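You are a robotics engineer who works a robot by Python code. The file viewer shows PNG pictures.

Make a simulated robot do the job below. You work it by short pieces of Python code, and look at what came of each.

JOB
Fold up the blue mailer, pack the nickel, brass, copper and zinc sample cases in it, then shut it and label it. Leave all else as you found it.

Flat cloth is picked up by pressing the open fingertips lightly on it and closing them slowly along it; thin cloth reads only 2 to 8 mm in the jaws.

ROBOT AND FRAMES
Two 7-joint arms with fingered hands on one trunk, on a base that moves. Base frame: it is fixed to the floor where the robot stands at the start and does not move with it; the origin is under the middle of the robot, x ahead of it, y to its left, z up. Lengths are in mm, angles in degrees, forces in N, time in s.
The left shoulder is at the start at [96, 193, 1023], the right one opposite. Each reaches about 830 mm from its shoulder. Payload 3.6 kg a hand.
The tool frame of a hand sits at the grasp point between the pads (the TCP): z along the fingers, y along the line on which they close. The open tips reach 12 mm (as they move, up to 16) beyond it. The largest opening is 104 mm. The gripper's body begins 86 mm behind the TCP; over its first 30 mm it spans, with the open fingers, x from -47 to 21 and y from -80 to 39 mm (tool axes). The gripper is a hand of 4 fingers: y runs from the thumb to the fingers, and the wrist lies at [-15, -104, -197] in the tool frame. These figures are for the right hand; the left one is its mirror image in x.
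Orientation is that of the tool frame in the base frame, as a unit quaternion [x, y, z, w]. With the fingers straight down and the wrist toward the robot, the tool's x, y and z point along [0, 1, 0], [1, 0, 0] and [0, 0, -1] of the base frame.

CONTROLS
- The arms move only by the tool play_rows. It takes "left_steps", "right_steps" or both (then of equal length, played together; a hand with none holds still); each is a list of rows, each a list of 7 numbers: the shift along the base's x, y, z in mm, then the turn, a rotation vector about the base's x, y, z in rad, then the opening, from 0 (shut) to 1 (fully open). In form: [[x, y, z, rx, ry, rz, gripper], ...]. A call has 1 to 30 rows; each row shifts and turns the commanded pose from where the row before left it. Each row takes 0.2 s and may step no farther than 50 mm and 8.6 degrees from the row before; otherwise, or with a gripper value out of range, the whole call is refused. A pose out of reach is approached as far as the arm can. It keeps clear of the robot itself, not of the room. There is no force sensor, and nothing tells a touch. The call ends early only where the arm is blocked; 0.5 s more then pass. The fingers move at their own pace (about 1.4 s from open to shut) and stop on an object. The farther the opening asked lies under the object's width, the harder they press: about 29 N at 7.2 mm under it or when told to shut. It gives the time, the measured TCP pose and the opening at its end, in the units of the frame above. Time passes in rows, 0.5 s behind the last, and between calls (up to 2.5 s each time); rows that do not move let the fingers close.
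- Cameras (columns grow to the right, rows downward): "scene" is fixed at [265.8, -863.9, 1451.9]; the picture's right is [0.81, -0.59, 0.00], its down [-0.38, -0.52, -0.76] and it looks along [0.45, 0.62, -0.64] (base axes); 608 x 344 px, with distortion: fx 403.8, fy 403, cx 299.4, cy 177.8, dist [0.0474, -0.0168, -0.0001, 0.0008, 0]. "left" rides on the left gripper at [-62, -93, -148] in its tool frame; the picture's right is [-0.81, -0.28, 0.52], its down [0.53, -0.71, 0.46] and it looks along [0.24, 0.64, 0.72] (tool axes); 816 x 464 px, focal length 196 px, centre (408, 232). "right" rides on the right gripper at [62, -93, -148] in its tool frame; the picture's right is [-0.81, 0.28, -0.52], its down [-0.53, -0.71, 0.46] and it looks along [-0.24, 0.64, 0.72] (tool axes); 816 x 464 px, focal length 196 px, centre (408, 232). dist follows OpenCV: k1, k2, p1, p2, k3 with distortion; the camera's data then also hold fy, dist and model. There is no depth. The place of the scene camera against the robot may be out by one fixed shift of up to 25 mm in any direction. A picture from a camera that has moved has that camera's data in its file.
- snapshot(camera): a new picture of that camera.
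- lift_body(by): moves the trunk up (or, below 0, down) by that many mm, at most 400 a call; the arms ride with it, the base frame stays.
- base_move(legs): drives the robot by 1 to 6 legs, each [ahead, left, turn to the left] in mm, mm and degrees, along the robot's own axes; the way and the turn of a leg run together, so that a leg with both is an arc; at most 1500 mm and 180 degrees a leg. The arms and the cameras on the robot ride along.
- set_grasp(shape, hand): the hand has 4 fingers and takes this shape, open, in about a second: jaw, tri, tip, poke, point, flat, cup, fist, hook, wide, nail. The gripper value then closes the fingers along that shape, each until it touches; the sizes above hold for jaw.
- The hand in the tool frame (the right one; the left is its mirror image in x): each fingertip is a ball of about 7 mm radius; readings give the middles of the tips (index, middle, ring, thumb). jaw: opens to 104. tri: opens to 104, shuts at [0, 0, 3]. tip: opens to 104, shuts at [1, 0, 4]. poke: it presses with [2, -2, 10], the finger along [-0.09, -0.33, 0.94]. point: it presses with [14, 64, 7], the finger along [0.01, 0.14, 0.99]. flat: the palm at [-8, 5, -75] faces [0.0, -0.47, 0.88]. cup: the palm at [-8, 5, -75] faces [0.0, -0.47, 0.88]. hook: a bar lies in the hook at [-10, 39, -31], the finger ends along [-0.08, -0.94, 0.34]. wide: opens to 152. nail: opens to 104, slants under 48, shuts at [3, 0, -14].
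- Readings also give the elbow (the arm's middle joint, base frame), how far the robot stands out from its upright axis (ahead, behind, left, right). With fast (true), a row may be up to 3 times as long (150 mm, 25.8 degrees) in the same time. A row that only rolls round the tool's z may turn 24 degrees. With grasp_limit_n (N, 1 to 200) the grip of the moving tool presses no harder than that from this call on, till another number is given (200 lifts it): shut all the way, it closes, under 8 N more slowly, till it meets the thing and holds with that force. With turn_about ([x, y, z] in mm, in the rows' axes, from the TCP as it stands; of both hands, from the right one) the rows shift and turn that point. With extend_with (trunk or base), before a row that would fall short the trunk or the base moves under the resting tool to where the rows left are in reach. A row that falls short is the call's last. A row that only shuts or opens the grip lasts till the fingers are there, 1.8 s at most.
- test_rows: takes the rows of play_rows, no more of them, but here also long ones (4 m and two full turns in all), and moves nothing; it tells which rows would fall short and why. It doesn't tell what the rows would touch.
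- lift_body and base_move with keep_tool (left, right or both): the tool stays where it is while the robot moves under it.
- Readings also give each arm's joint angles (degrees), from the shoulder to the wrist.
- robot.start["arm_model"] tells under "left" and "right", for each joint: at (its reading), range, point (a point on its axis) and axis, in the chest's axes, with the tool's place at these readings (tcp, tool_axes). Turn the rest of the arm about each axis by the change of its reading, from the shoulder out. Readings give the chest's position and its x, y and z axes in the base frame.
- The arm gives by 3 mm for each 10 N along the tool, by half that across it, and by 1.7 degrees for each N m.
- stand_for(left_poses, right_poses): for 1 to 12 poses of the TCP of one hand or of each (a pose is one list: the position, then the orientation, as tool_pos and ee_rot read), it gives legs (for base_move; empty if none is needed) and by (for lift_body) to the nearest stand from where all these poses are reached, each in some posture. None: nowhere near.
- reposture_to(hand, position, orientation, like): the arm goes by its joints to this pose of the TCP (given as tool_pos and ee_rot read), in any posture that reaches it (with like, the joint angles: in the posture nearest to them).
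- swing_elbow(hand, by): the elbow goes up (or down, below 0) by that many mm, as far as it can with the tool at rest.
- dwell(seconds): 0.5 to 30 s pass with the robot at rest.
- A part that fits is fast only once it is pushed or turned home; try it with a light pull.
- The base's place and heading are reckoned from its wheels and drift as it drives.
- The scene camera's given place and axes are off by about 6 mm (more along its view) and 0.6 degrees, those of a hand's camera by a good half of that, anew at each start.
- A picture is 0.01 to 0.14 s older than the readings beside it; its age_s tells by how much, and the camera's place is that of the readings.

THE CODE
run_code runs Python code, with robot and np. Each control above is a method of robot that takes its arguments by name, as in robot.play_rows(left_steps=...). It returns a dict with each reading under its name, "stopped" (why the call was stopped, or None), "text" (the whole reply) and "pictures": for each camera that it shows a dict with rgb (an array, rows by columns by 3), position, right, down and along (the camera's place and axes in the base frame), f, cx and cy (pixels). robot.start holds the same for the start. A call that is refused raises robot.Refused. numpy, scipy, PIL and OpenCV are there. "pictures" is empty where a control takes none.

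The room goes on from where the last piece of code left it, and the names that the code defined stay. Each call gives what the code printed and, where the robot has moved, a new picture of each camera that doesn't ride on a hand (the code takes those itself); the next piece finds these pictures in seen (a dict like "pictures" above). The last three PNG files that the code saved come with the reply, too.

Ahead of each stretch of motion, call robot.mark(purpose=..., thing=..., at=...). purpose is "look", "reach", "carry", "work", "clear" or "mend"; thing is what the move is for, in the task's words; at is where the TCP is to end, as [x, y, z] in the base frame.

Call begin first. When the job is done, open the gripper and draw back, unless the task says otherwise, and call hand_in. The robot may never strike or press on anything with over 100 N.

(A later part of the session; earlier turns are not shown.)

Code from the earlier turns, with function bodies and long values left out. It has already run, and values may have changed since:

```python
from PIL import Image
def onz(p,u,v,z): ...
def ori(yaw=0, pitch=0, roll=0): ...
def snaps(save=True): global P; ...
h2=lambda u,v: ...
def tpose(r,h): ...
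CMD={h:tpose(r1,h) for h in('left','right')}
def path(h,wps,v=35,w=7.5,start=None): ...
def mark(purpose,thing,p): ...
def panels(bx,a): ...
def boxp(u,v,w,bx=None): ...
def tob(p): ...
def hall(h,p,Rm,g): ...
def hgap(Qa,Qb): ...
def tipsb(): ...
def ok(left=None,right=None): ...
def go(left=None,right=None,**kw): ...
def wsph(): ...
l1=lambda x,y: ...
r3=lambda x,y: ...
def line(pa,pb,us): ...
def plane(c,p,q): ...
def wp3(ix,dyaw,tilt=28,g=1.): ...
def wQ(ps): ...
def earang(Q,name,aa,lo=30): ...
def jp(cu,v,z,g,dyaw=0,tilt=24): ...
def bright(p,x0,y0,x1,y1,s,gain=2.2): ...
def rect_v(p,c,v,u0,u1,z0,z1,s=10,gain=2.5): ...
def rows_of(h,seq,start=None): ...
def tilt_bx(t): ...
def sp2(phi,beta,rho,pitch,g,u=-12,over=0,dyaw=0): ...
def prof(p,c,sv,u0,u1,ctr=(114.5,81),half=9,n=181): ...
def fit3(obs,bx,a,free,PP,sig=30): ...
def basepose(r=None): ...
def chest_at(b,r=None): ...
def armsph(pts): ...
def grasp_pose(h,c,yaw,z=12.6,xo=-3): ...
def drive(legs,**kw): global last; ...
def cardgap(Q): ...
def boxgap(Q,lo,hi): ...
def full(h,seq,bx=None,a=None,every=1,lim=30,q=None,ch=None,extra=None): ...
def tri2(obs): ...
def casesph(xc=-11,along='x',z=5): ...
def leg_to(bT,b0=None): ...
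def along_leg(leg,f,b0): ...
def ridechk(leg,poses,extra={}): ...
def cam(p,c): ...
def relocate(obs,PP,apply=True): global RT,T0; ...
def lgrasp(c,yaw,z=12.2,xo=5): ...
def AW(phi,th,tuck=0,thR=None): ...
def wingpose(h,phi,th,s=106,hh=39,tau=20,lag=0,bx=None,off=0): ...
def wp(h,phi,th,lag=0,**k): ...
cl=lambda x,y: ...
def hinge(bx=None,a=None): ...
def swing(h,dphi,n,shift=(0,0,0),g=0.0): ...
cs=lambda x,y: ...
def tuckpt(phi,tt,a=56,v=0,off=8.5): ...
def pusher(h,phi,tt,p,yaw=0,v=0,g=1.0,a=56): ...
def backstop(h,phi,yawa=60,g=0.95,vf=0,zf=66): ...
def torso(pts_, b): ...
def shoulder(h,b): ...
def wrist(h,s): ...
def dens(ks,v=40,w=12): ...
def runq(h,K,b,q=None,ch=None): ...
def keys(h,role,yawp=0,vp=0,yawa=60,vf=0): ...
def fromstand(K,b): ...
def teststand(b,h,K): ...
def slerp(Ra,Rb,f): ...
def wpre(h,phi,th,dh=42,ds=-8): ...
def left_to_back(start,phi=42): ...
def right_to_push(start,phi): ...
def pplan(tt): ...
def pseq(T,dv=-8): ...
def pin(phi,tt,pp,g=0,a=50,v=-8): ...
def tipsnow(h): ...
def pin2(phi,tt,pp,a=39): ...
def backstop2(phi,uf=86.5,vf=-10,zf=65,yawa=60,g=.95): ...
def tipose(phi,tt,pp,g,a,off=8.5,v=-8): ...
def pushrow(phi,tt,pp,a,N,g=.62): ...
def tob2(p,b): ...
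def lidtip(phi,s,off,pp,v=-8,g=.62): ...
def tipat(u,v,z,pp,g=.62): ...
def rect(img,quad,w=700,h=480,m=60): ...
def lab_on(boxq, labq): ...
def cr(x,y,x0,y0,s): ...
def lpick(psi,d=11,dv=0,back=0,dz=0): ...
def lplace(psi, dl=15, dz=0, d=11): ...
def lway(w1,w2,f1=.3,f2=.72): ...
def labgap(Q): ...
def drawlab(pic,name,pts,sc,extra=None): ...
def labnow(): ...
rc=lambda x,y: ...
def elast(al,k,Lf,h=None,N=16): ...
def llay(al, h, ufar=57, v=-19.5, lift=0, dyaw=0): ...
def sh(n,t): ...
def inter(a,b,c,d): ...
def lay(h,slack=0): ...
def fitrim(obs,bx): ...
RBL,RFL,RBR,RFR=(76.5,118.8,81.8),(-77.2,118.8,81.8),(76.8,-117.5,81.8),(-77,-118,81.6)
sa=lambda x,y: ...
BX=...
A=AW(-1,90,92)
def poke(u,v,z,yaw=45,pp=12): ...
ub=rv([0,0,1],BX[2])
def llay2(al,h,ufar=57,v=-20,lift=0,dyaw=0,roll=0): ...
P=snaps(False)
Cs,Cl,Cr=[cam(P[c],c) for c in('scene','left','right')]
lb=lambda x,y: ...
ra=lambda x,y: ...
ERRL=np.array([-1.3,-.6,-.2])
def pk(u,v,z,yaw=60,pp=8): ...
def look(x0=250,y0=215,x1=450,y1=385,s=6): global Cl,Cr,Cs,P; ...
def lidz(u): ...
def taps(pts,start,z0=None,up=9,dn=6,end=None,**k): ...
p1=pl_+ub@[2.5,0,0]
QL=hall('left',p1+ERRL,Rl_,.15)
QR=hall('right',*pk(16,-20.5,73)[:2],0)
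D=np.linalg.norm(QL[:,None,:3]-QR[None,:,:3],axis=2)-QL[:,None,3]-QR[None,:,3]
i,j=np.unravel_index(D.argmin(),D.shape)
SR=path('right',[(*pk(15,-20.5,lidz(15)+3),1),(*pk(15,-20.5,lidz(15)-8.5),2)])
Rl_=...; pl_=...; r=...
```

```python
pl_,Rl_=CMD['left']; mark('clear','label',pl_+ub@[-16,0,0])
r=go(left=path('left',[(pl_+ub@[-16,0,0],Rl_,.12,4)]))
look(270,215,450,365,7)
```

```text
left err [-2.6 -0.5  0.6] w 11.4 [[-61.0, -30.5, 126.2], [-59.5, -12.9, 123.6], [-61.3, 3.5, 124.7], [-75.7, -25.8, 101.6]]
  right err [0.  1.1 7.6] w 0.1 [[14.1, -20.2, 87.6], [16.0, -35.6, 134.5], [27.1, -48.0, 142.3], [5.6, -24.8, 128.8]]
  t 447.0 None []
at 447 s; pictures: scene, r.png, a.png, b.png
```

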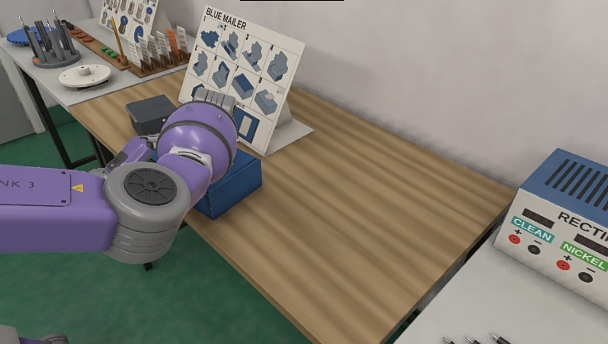

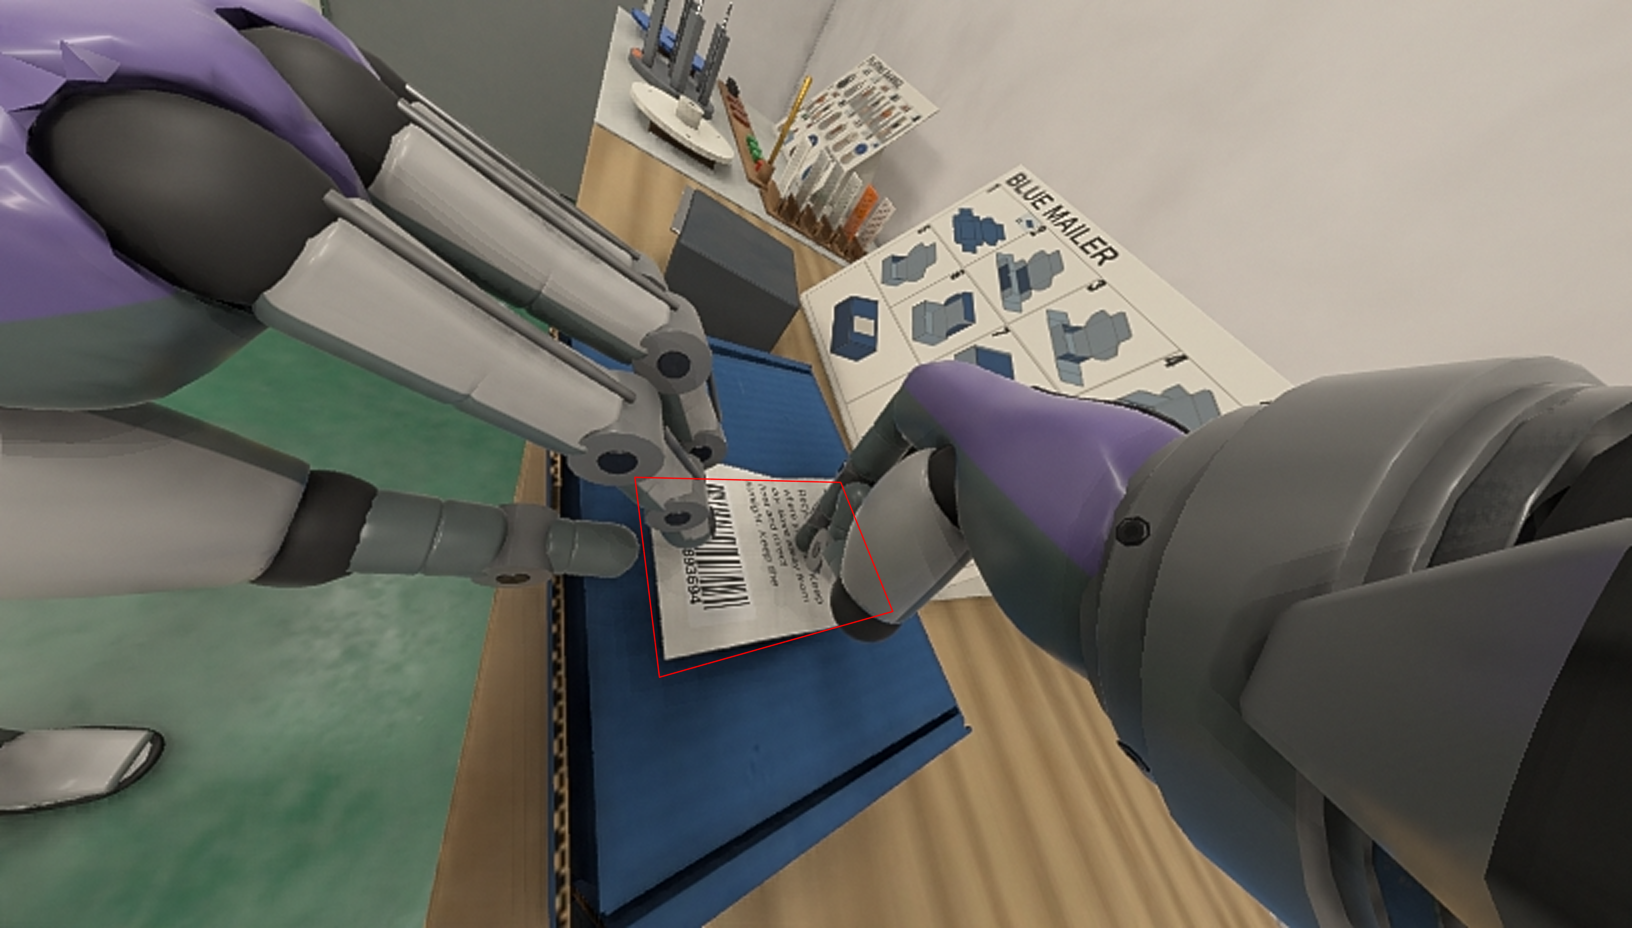

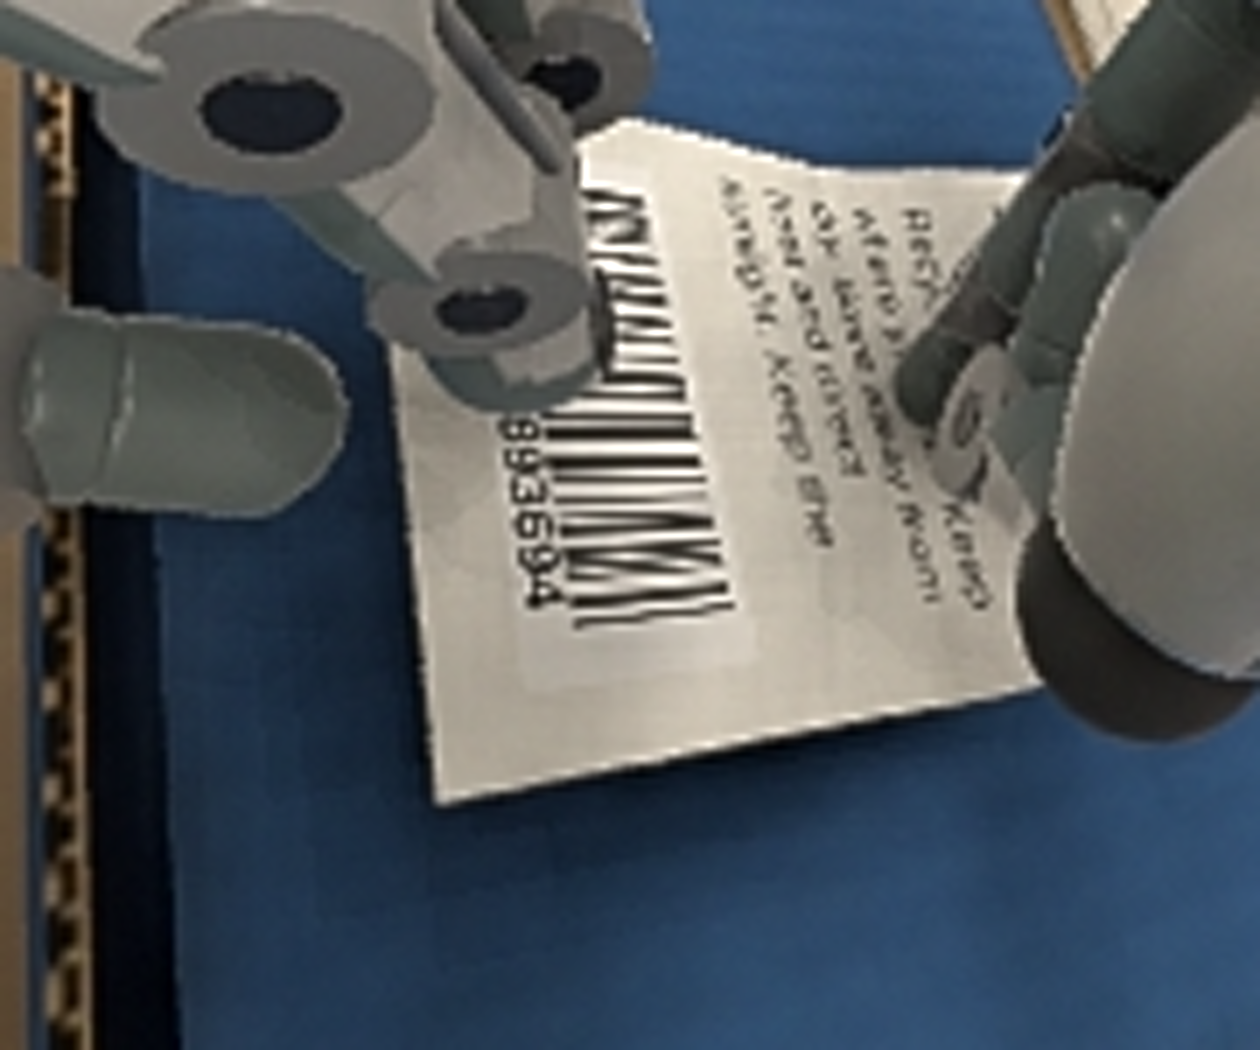

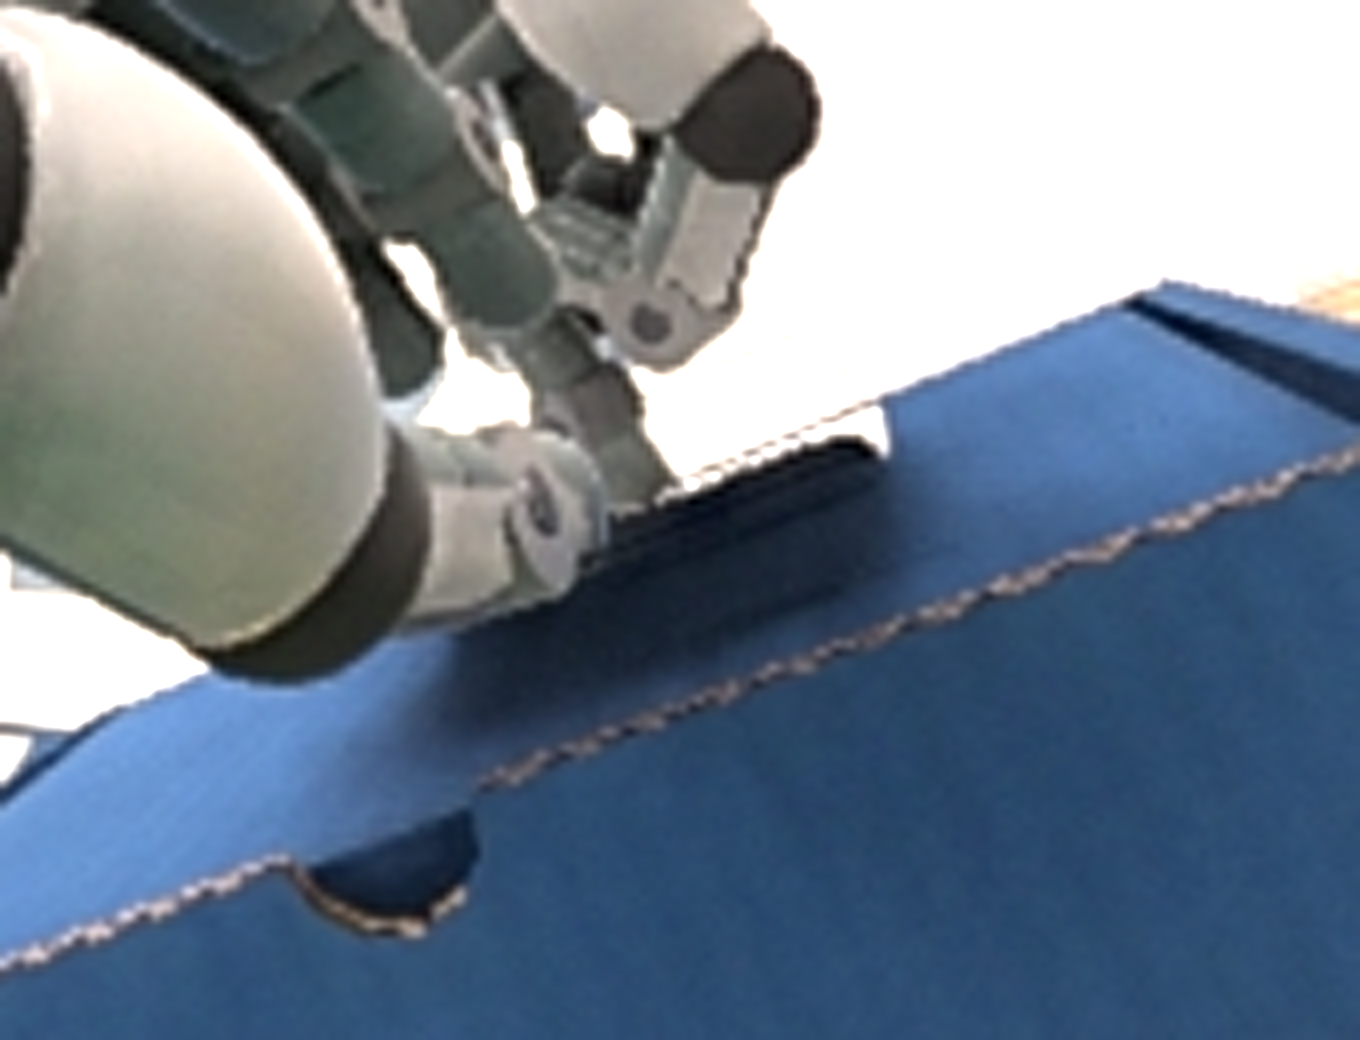

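```python
pl_,Rl_=CMD['left']; pLC=boxp(-125,135,150); RLC=ori(-12,62)
SL=path('left',[(pl_+ub@[-30,12,10],Rl_,.25,2),(boxp(-120,60,142),slerp(Rl_,RLC,.5),.65),(pLC,RLC,1.0)],v=38)
full('left',SL,lim=25); print([round(hgap(hall('left',*s),hall('right',*CMD['right'],0))) for s in SL])
if ok(left=SL):
    mark('clear','label',pLC); r=go(left=SL)
    SR=taps([(14,6),(14,-46)],(15,-20.5),up=12)+[pk(14,-46,lidz(14)+10),pk(0,-33,lidz(0)+18),pk(-14,-20.5,lidz(-14)+20)]
    mark('work','label',SR[-1][0]); r=go(right=SR)
look(270,215,450,365,7)
Image.fromarray(P['left']['rgb']).resize((1632,928),Image.LANCZOS).save('b.png')
```

```text
Traceback (most recent call last):
  File "code78", line 10, in near
    def near(Q,bx,a,lim=8): return {k:round(v,1) for k,v in pgaps(Q,bx,a).items() if v<lim}
                                                            ~~~~~^^^^^^^^
  File "code78", line 3, in pgaps
    pl,fr=panels(bx,a); out={}
          ~~~~~~^^^^^^
  File "code20", line 12, in panels
    fr['base']=(O,Rb); poly('base',[(-D,-BW),(-D,BW),(D,BW),(D,-BW)])
                       ~~~~^^^^^^^^^^^^^^^^^^^^^^^^^^^^^^^^^^^^^^^^^^
  File "code20", line 11, in poly
    def poly(n,pts): Op,Rp=fr[n]; out[n]=Op+np.c_[np.array(pts,float),np.zeros(len(pts))]@Rp.T
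                                                  ~~~~~~~~^^^^^^^^^^^
ValueError: setting an array element with a sequence. The requested array has an inhomogeneous shape after 2 dimensions. The detected shape was (4, 2) + inhomogeneous part.
at 447 s; pictures: none, as the robot has not moved
```

```python
D=76.7
pl,_=panels(BX,A); print({k:(tob(v).min(0).round(1).tolist(),tob(v).max(0).round(1).tolist()) for k,v in pl.items() if k in('base','lid','F')})
full('left',SL,lim=25); print([round(hgap(hall('left',*s),hall('right',*CMD['right'],0))) for s in SL]); print(ok(left=SL))
```

```text
{'base': ([-76.7, -117.5, 2.5], [76.7, 117.5, 2.5]), 'F': ([-84.9, -114.6, 2.5], [-76.7, 114.6, 78.9]), 'lid': ([-70.8, -106.8, 76.7], [77.6, 106.8, 79.3])}
   l 0 [24, 135, 120] [13, 13, -42, 113, 89, 56, -86] e 0 0 mg 31 el [-366, 384, 119] {'hand-F': 17.1}
   l 1 [10, 141, 125] [10, 14, -42, 116, 88, 56, -87] e 0 0 mg 28 el [-380, 390, 122] {}
   l 2 [-2, 155, 131] [7, 18, -41, 120, 88, 54, -87] e 0 0 mg 24 el [-391, 413, 129] {}
   l 3 [-12, 181, 137] [3, 23, -38, 125, 89, 52, -85] e 0 0 mg 19 el [-402, 445, 143] {}
   l 4 [-20, 210, 142] [-1, 30, -35, 129, 89, 50, -82] e 0 0 mg 15 el [-410, 481, 162] {}
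   l 5 [-27, 243, 146] [-7, 39, -30, 132, 88, 49, -75] e 0 0 mg 12 el [-411, 525, 194] {}
   l 6 [-33, 284, 150] [-14, 50, -24, 133, 86, 50, -65] e 0 0 mg 11 el [-403, 572, 242] {}
[43, 47, 59, 80, 105, 127, 154]
True
at 447 s; pictures: scene
```

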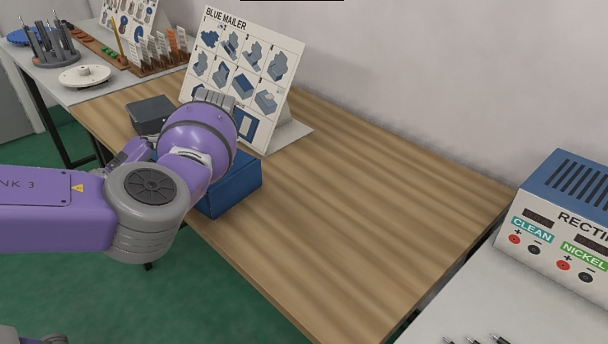

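```python
pl_,Rl_=CMD['left']; pLC=boxp(-120,135,160); RLC=ori(-10,76)
SL=path('left',[(pl_+ub@[-30,12,12],slerp(Rl_,RLC,.1),.25,2),(boxp(-120,60,150),slerp(Rl_,RLC,.5),.65),(pLC,RLC,1.0)],v=38)
full('left',SL,lim=25,every=2)
mark('clear','label',pLC); r=go(left=SL)
SR=taps([(14,6),(14,-46)],(15,-20.5),up=12)+[pk(14,-46,lidz(14)+10),pk(0,-33,lidz(0)+18),pk(-14,-20.5,lidz(-14)+20)]
mark('work','label',SR[-1][0]); r=go(right=SR)
look(270,215,450,365,7)
Image.fromarray(P['left']['rgb']).resize((1632,928),Image.LANCZOS).save('b.png')
```

```text
l 0 [24, 135, 121] [13, 14, -42, 113, 88, 56, -85] e 0 0 mg 31 el [-365, 386, 120] {'hand-F': 17.8}
   l 2 [-2, 155, 135] [7, 19, -42, 119, 83, 55, -82] e 0 0 mg 25 el [-388, 416, 130] {}
   l 4 [-20, 210, 150] [0, 29, -37, 125, 78, 54, -73] e 0 0 mg 19 el [-404, 478, 159] {}
   l 6 [-28, 284, 160] [-8, 46, -29, 123, 68, 60, -52] e 0 0 mg 21 el [-396, 553, 217] {}
  left err [-3.5 -2.7 -1. ] w 92.9 [[-109.2, 122.1, 210.0], [-104.1, 138.2, 208.9], [-102.8, 154.1, 209.7], [-133.5, 136.8, 106.0]]
  right err [ 0.  -0.2  7.2] w 0.1 [[14.5, -20.3, 85.0], [15.9, -36.8, 134.1], [27.1, -49.2, 141.9], [5.6, -26.0, 128.4]]
  t 449.0 None []
  left err [-2.6 -2.5 -0.2] w 96.4 [[-107.6, 122.3, 215.4], [-102.6, 138.2, 215.0], [-100.3, 154.6, 216.7], [-135.8, 136.8, 101.1]]
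  right err [ 0.6 -1.4  1.2] w 0.1 [[-13.9, -21.6, 106.8], [-12.3, -37.7, 156.0], [-1.2, -50.1, 163.9], [-22.7, -27.0, 150.3]]
  t 452.4 None []
at 452 s; pictures: scene, r.png, a.png, b.png
```

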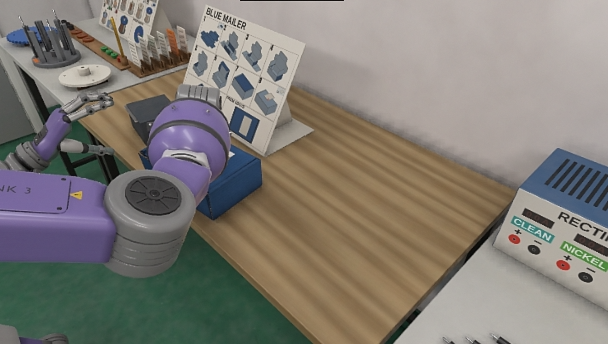

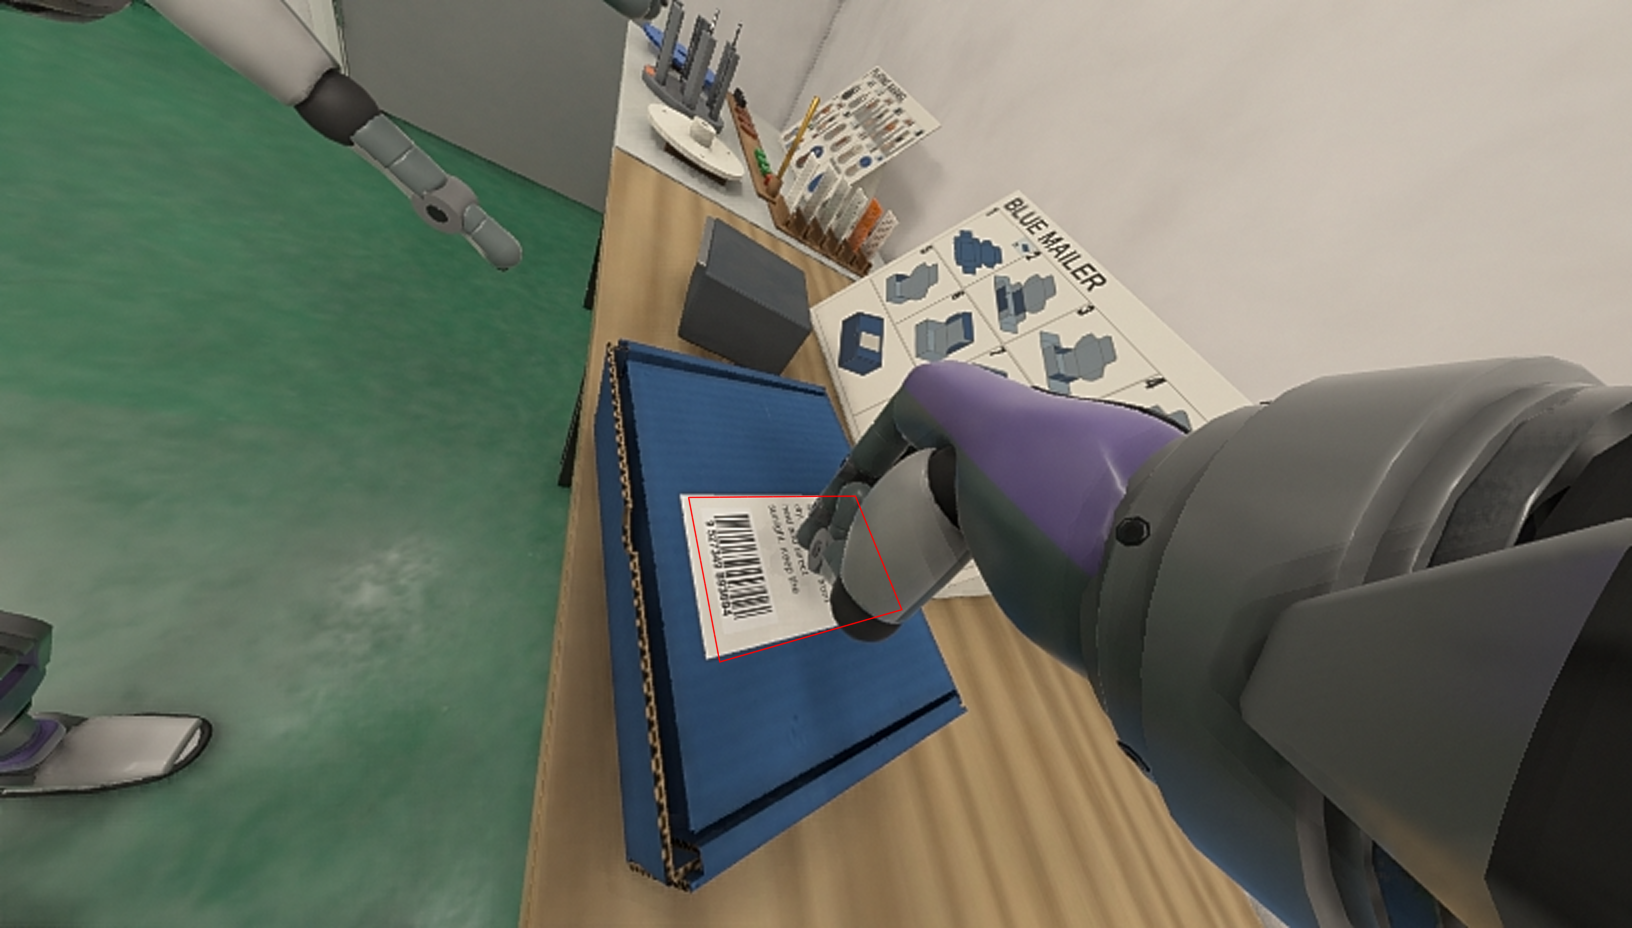

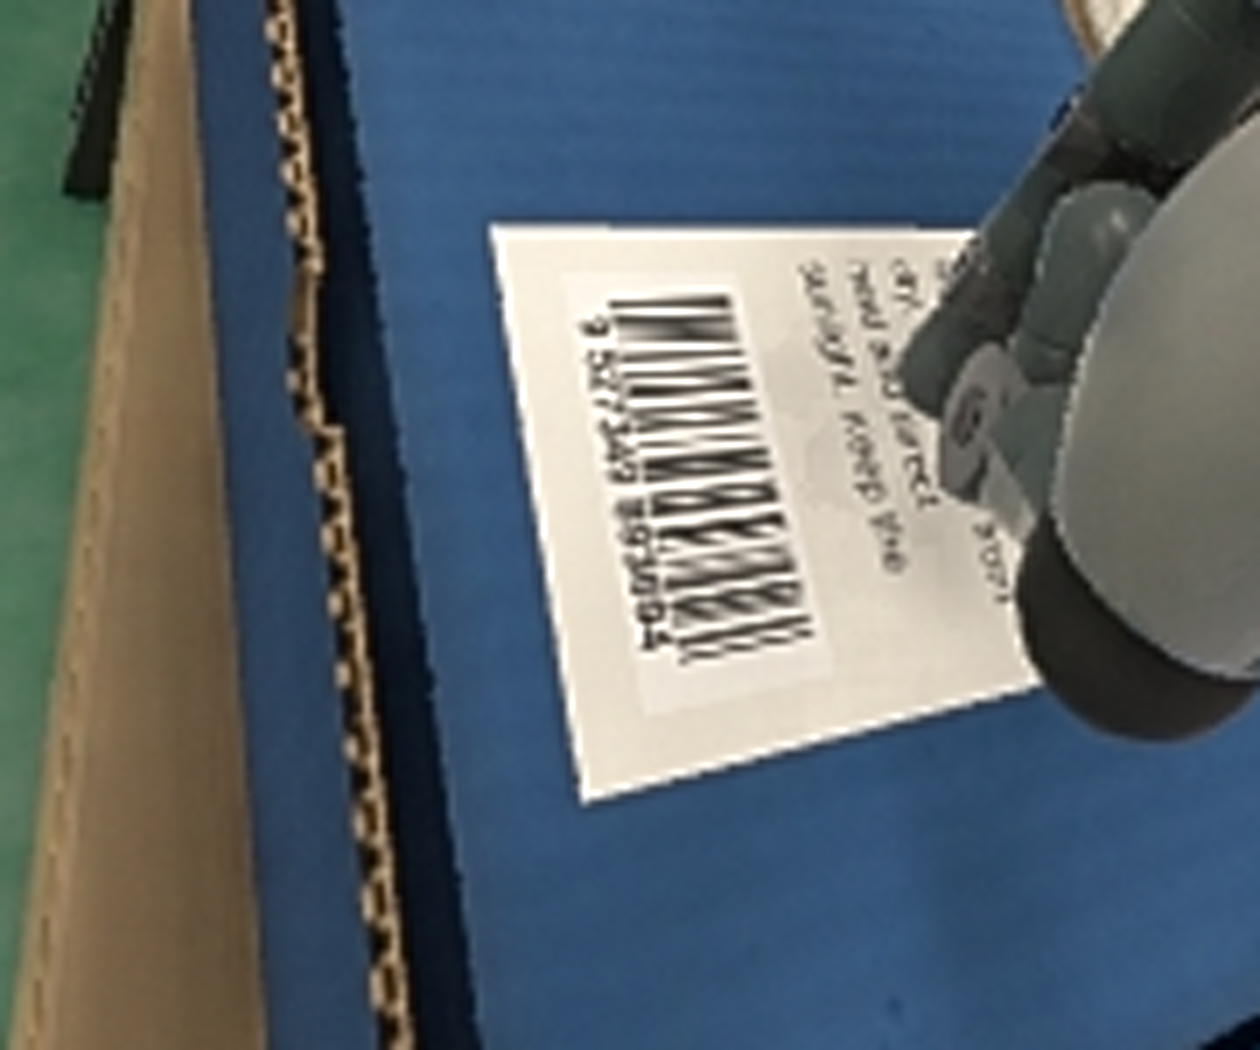

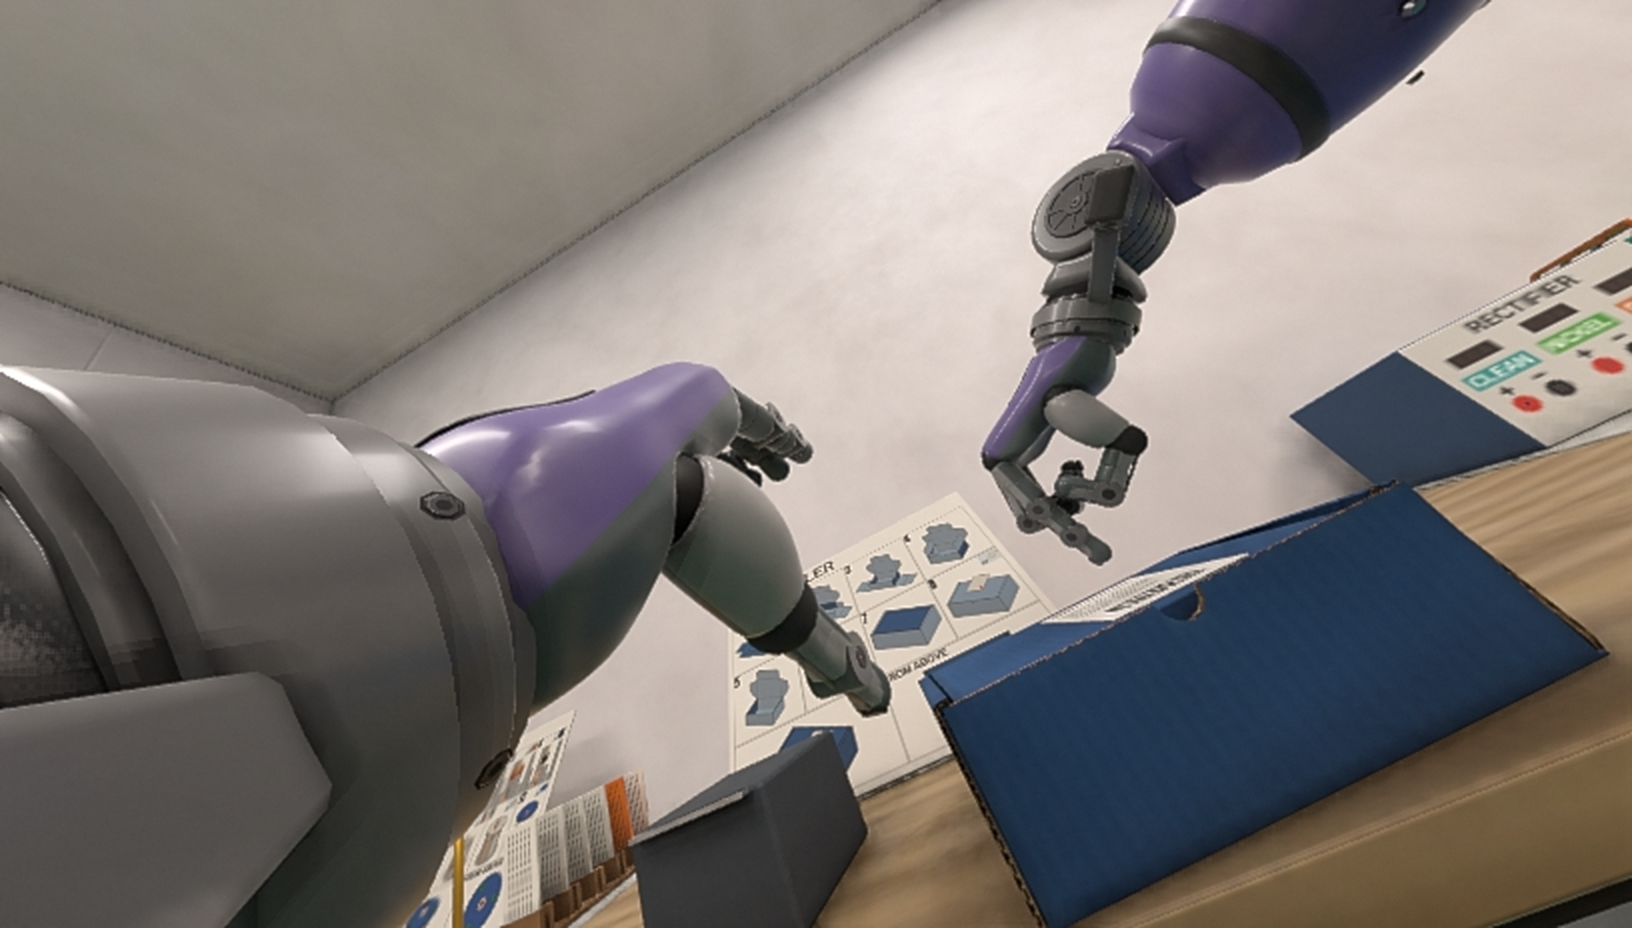

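```python
BX_old=list(BX)
BX=fitrim([(Cr,RBL,h2(826,387)),(Cr,RFL,h2(621,340)),(Cr,RBR,h2(967,711)),(Cr,RFR,h2(692,893)),(Cl,RBL,h2(921,681)),(Cl,(-78,-117,1),h2(1607,653)),(Cl,RFR,h2(1396,482))],BX)
print('moved',np.round(np.array(BX[:3])-BX_old[:3],1))
ra=lambda x,y:cr(x,y,270,215,7)
print('NL',tob(onz(Cr,*ra(491,225),78.5)).round(1),'NR',tob(onz(Cr,*ra(584,803),78.5)).round(1),'left edge',tob(onz(Cr,*ra(970,231),80)).round(1),'right edge',tob(onz(Cr,*ra(1038,687),80)).round(1))
print('lid front',tob(onz(Cr,*ra(345,5),78)).round(1),tob(onz(Cr,*ra(482,1045),78)).round(1))
sh('NL',tri2([(Cr,ra(491,225)),(Cl,h2(1110,621))])); sh('NR',tri2([(Cr,ra(584,803)),(Cl,h2(1250,554))]))
print('front-left bottom corner, table',boxp(-78,118,0).round(1),boxp(-78,-118,0).round(1))
```

```text
[103.6 163.2   6.4] [ 0.1  0.3  0.3  1.3  1.5 11.   1.6]
moved [-2.2 -0.1  0.1]
NL [-58.4  20.1  78.5] NR [-59.8 -56.   78.5] left edge [26.8 18.3 80. ] right edge [  8.7 -57.5  80. ]
lid front [-73.7  57.   78. ] [-74.4 -75.5  78. ]
NL [-58.3  20.2  79. ] [0.3, 0.5]
NR [-59.7 -56.   78.5] [0.0, 0.1]
front-left bottom corner, table [ 13.  271.8   0. ] [39.2 37.3  0. ]
at 452 s; pictures: none, as the robot has not moved
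```

```python
ERRR=np.array([0,0,.5])
pts=[(-15,-19),(-15,7.5),(-15,-45),(-44,-18.5),(-44,8),(-44,-44.5)]
SR=taps(pts,(-12,-20.5),up=10,dn=6.5)[1:]
SR+=[pk(-44,-44.5,lidz(-44)+10),pk(-44,-52,lidz(-44)+35)]
print(len(SR),min(hgap(hall('left',*CMD['left'],1),hall('right',*s[:2],0)) for s in SR))
mark('work','label',SR[-3][0])
r=go(right=SR[:16]); r=go(right=SR[16:])
TG=np.array([boxp(u,v,z) for u,v,z in((-57,18.15,79),(-57,-58.15,79),(57,-58.15,81),(57,18.15,81))])
look(290,195,450,335,8)
Image.fromarray(bright(P['left'],450,230,720,370,6,1.4)).save('b.png')
```

```text
34 103.51375743458074
  left err [-2.6 -2.5 -0. ] w 96.4 [[-105.2, 122.4, 215.6], [-100.1, 138.3, 215.2], [-97.8, 154.6, 216.9], [-133.3, 136.9, 101.3]]
  right err [ 0.3  0.6 -1.8] w 0.1 [[-14.7, -43.4, 92.2], [-13.4, -60.3, 140.5], [-2.3, -72.7, 148.3], [-23.7, -49.5, 134.8]]
  t 456.1 None []
  left err [-2.5 -2.5 -0.1] w 96.4 [[-105.1, 122.4, 215.5], [-100.0, 138.3, 215.1], [-97.7, 154.6, 216.8], [-133.2, 136.9, 101.2]]
  right err [ 2.   0.9 -0.3] w 0.1 [[-43.4, -52.3, 119.6], [-40.8, -67.0, 168.4], [-29.7, -79.3, 176.3], [-51.1, -56.2, 162.7]]
  t 460.2 None []
at 460 s; pictures: scene, r.png, a.png, b.png
```

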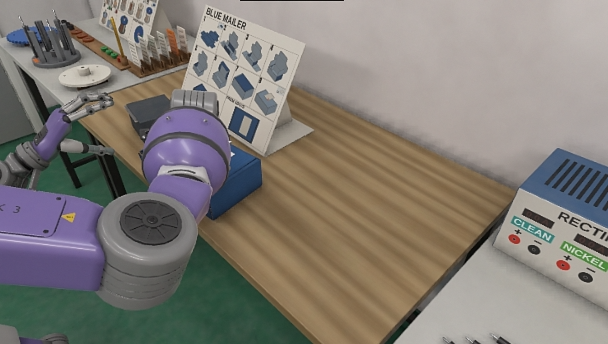

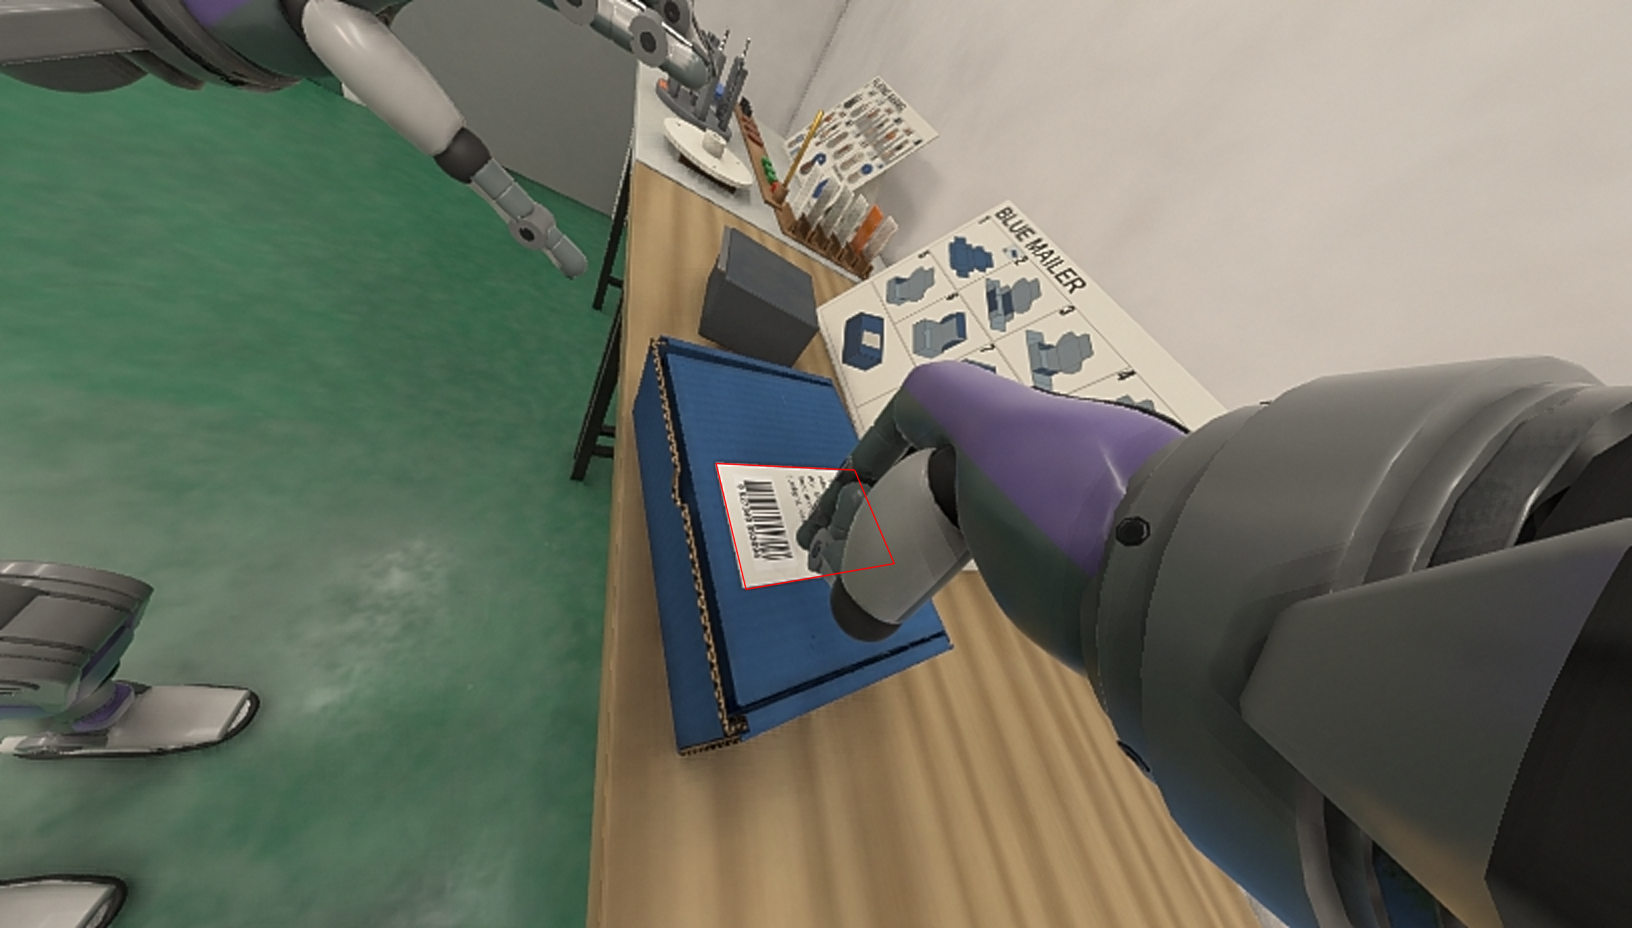

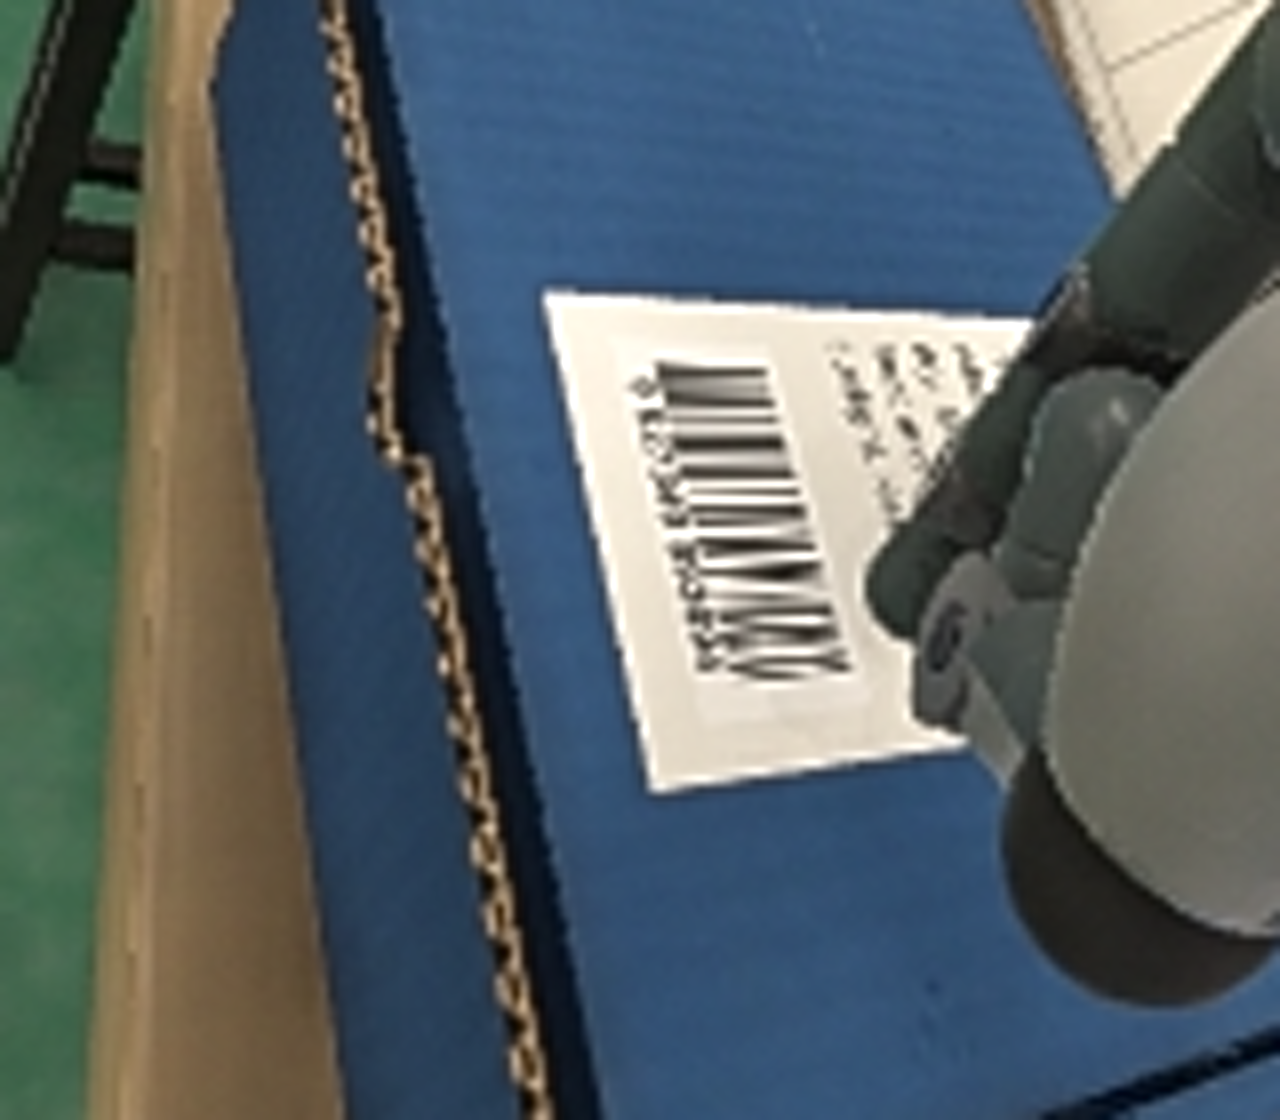

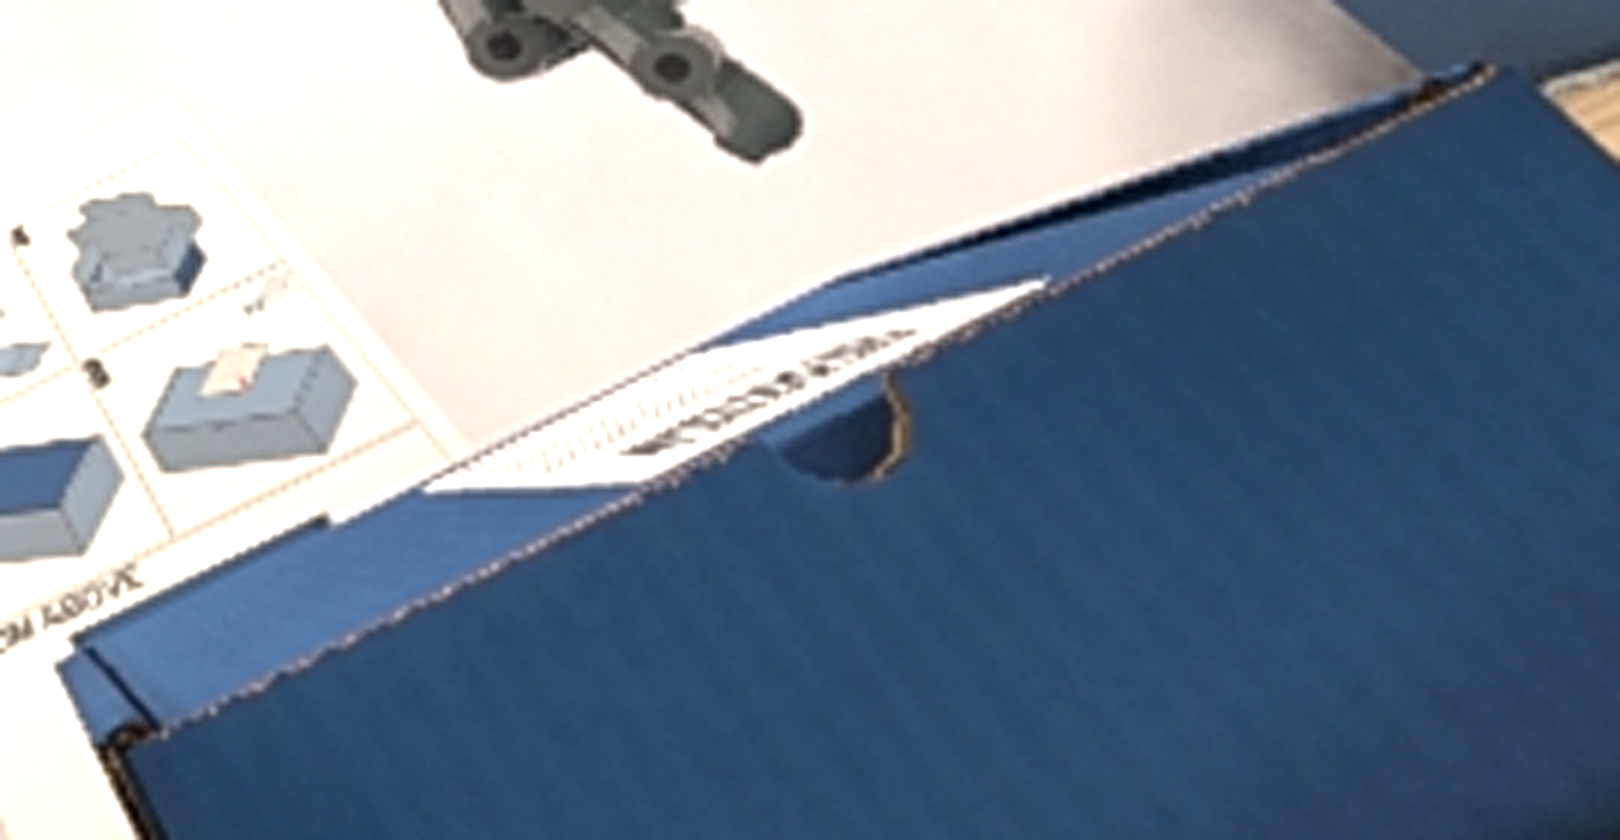

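```python
pRC=boxp(-95,-215,190); RRC=ori(25,30)
SR=path('right',[(boxp(-55,-95,165),slerp(CMD['right'][1],RRC,.3),1.0),(pRC,RRC,1.0)],v=38)
full('right',SR,every=2)
mark('clear','blue mailer',pRC); r=go(right=SR)
r=robot.set_grasp(shape='jaw',hand='right'); last=r; tipsb()
P=snaps(True); Cs,Cl,Cr=[cam(P[c],c) for c in('scene','left','right')]
```

```text
r 0 [64, 85, 148] [85, 34, -73, 102, 70, -47, -3] e 0 0 mg 42 el [-204, -249, 306] {}
   r 2 [54, 37, 175] [78, 45, -66, 114, 57, -44, 11] e 0 0 mg 30 el [-255, -290, 300] {}
   r 4 [41, -25, 188] [67, 57, -56, 123, 41, -37, 27] e 0 0 mg 21 el [-322, -322, 297] {}
   r 5 [33, -61, 190] [58, 62, -50, 126, 32, -33, 36] e 0 0 mg 18 el [-359, -334, 300] {}
  left err [-2.5 -2.4 -0.1] w 96.4 [[-105.3, 122.5, 215.5], [-100.1, 138.4, 215.1], [-97.8, 154.7, 216.8], [-133.1, 137.0, 101.2]]
  right err [0.1 1.1 0.9] w 0.1 [[-95.3, -211.5, 187.6], [-118.3, -230.7, 228.9], [-118.9, -248.1, 234.9], [-118.6, -215.3, 224.6]]
  t 461.9 None []
  left err [-2.5 -2.5 -0.1] w 96.4 [[-105.2, 122.4, 215.5], [-100.0, 138.3, 215.1], [-97.8, 154.6, 216.8], [-133.1, 136.9, 101.2]]
  right err [-1.  -0.1  1.2] w 97.0 [[-49.6, -193.4, 217.2], [-43.4, -209.0, 217.1], [-41.6, -226.2, 217.7], [-141.5, -230.9, 161.0]]
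  t 462.8 None []
at 463 s; pictures: scene, s.png, l.png, r.png
```

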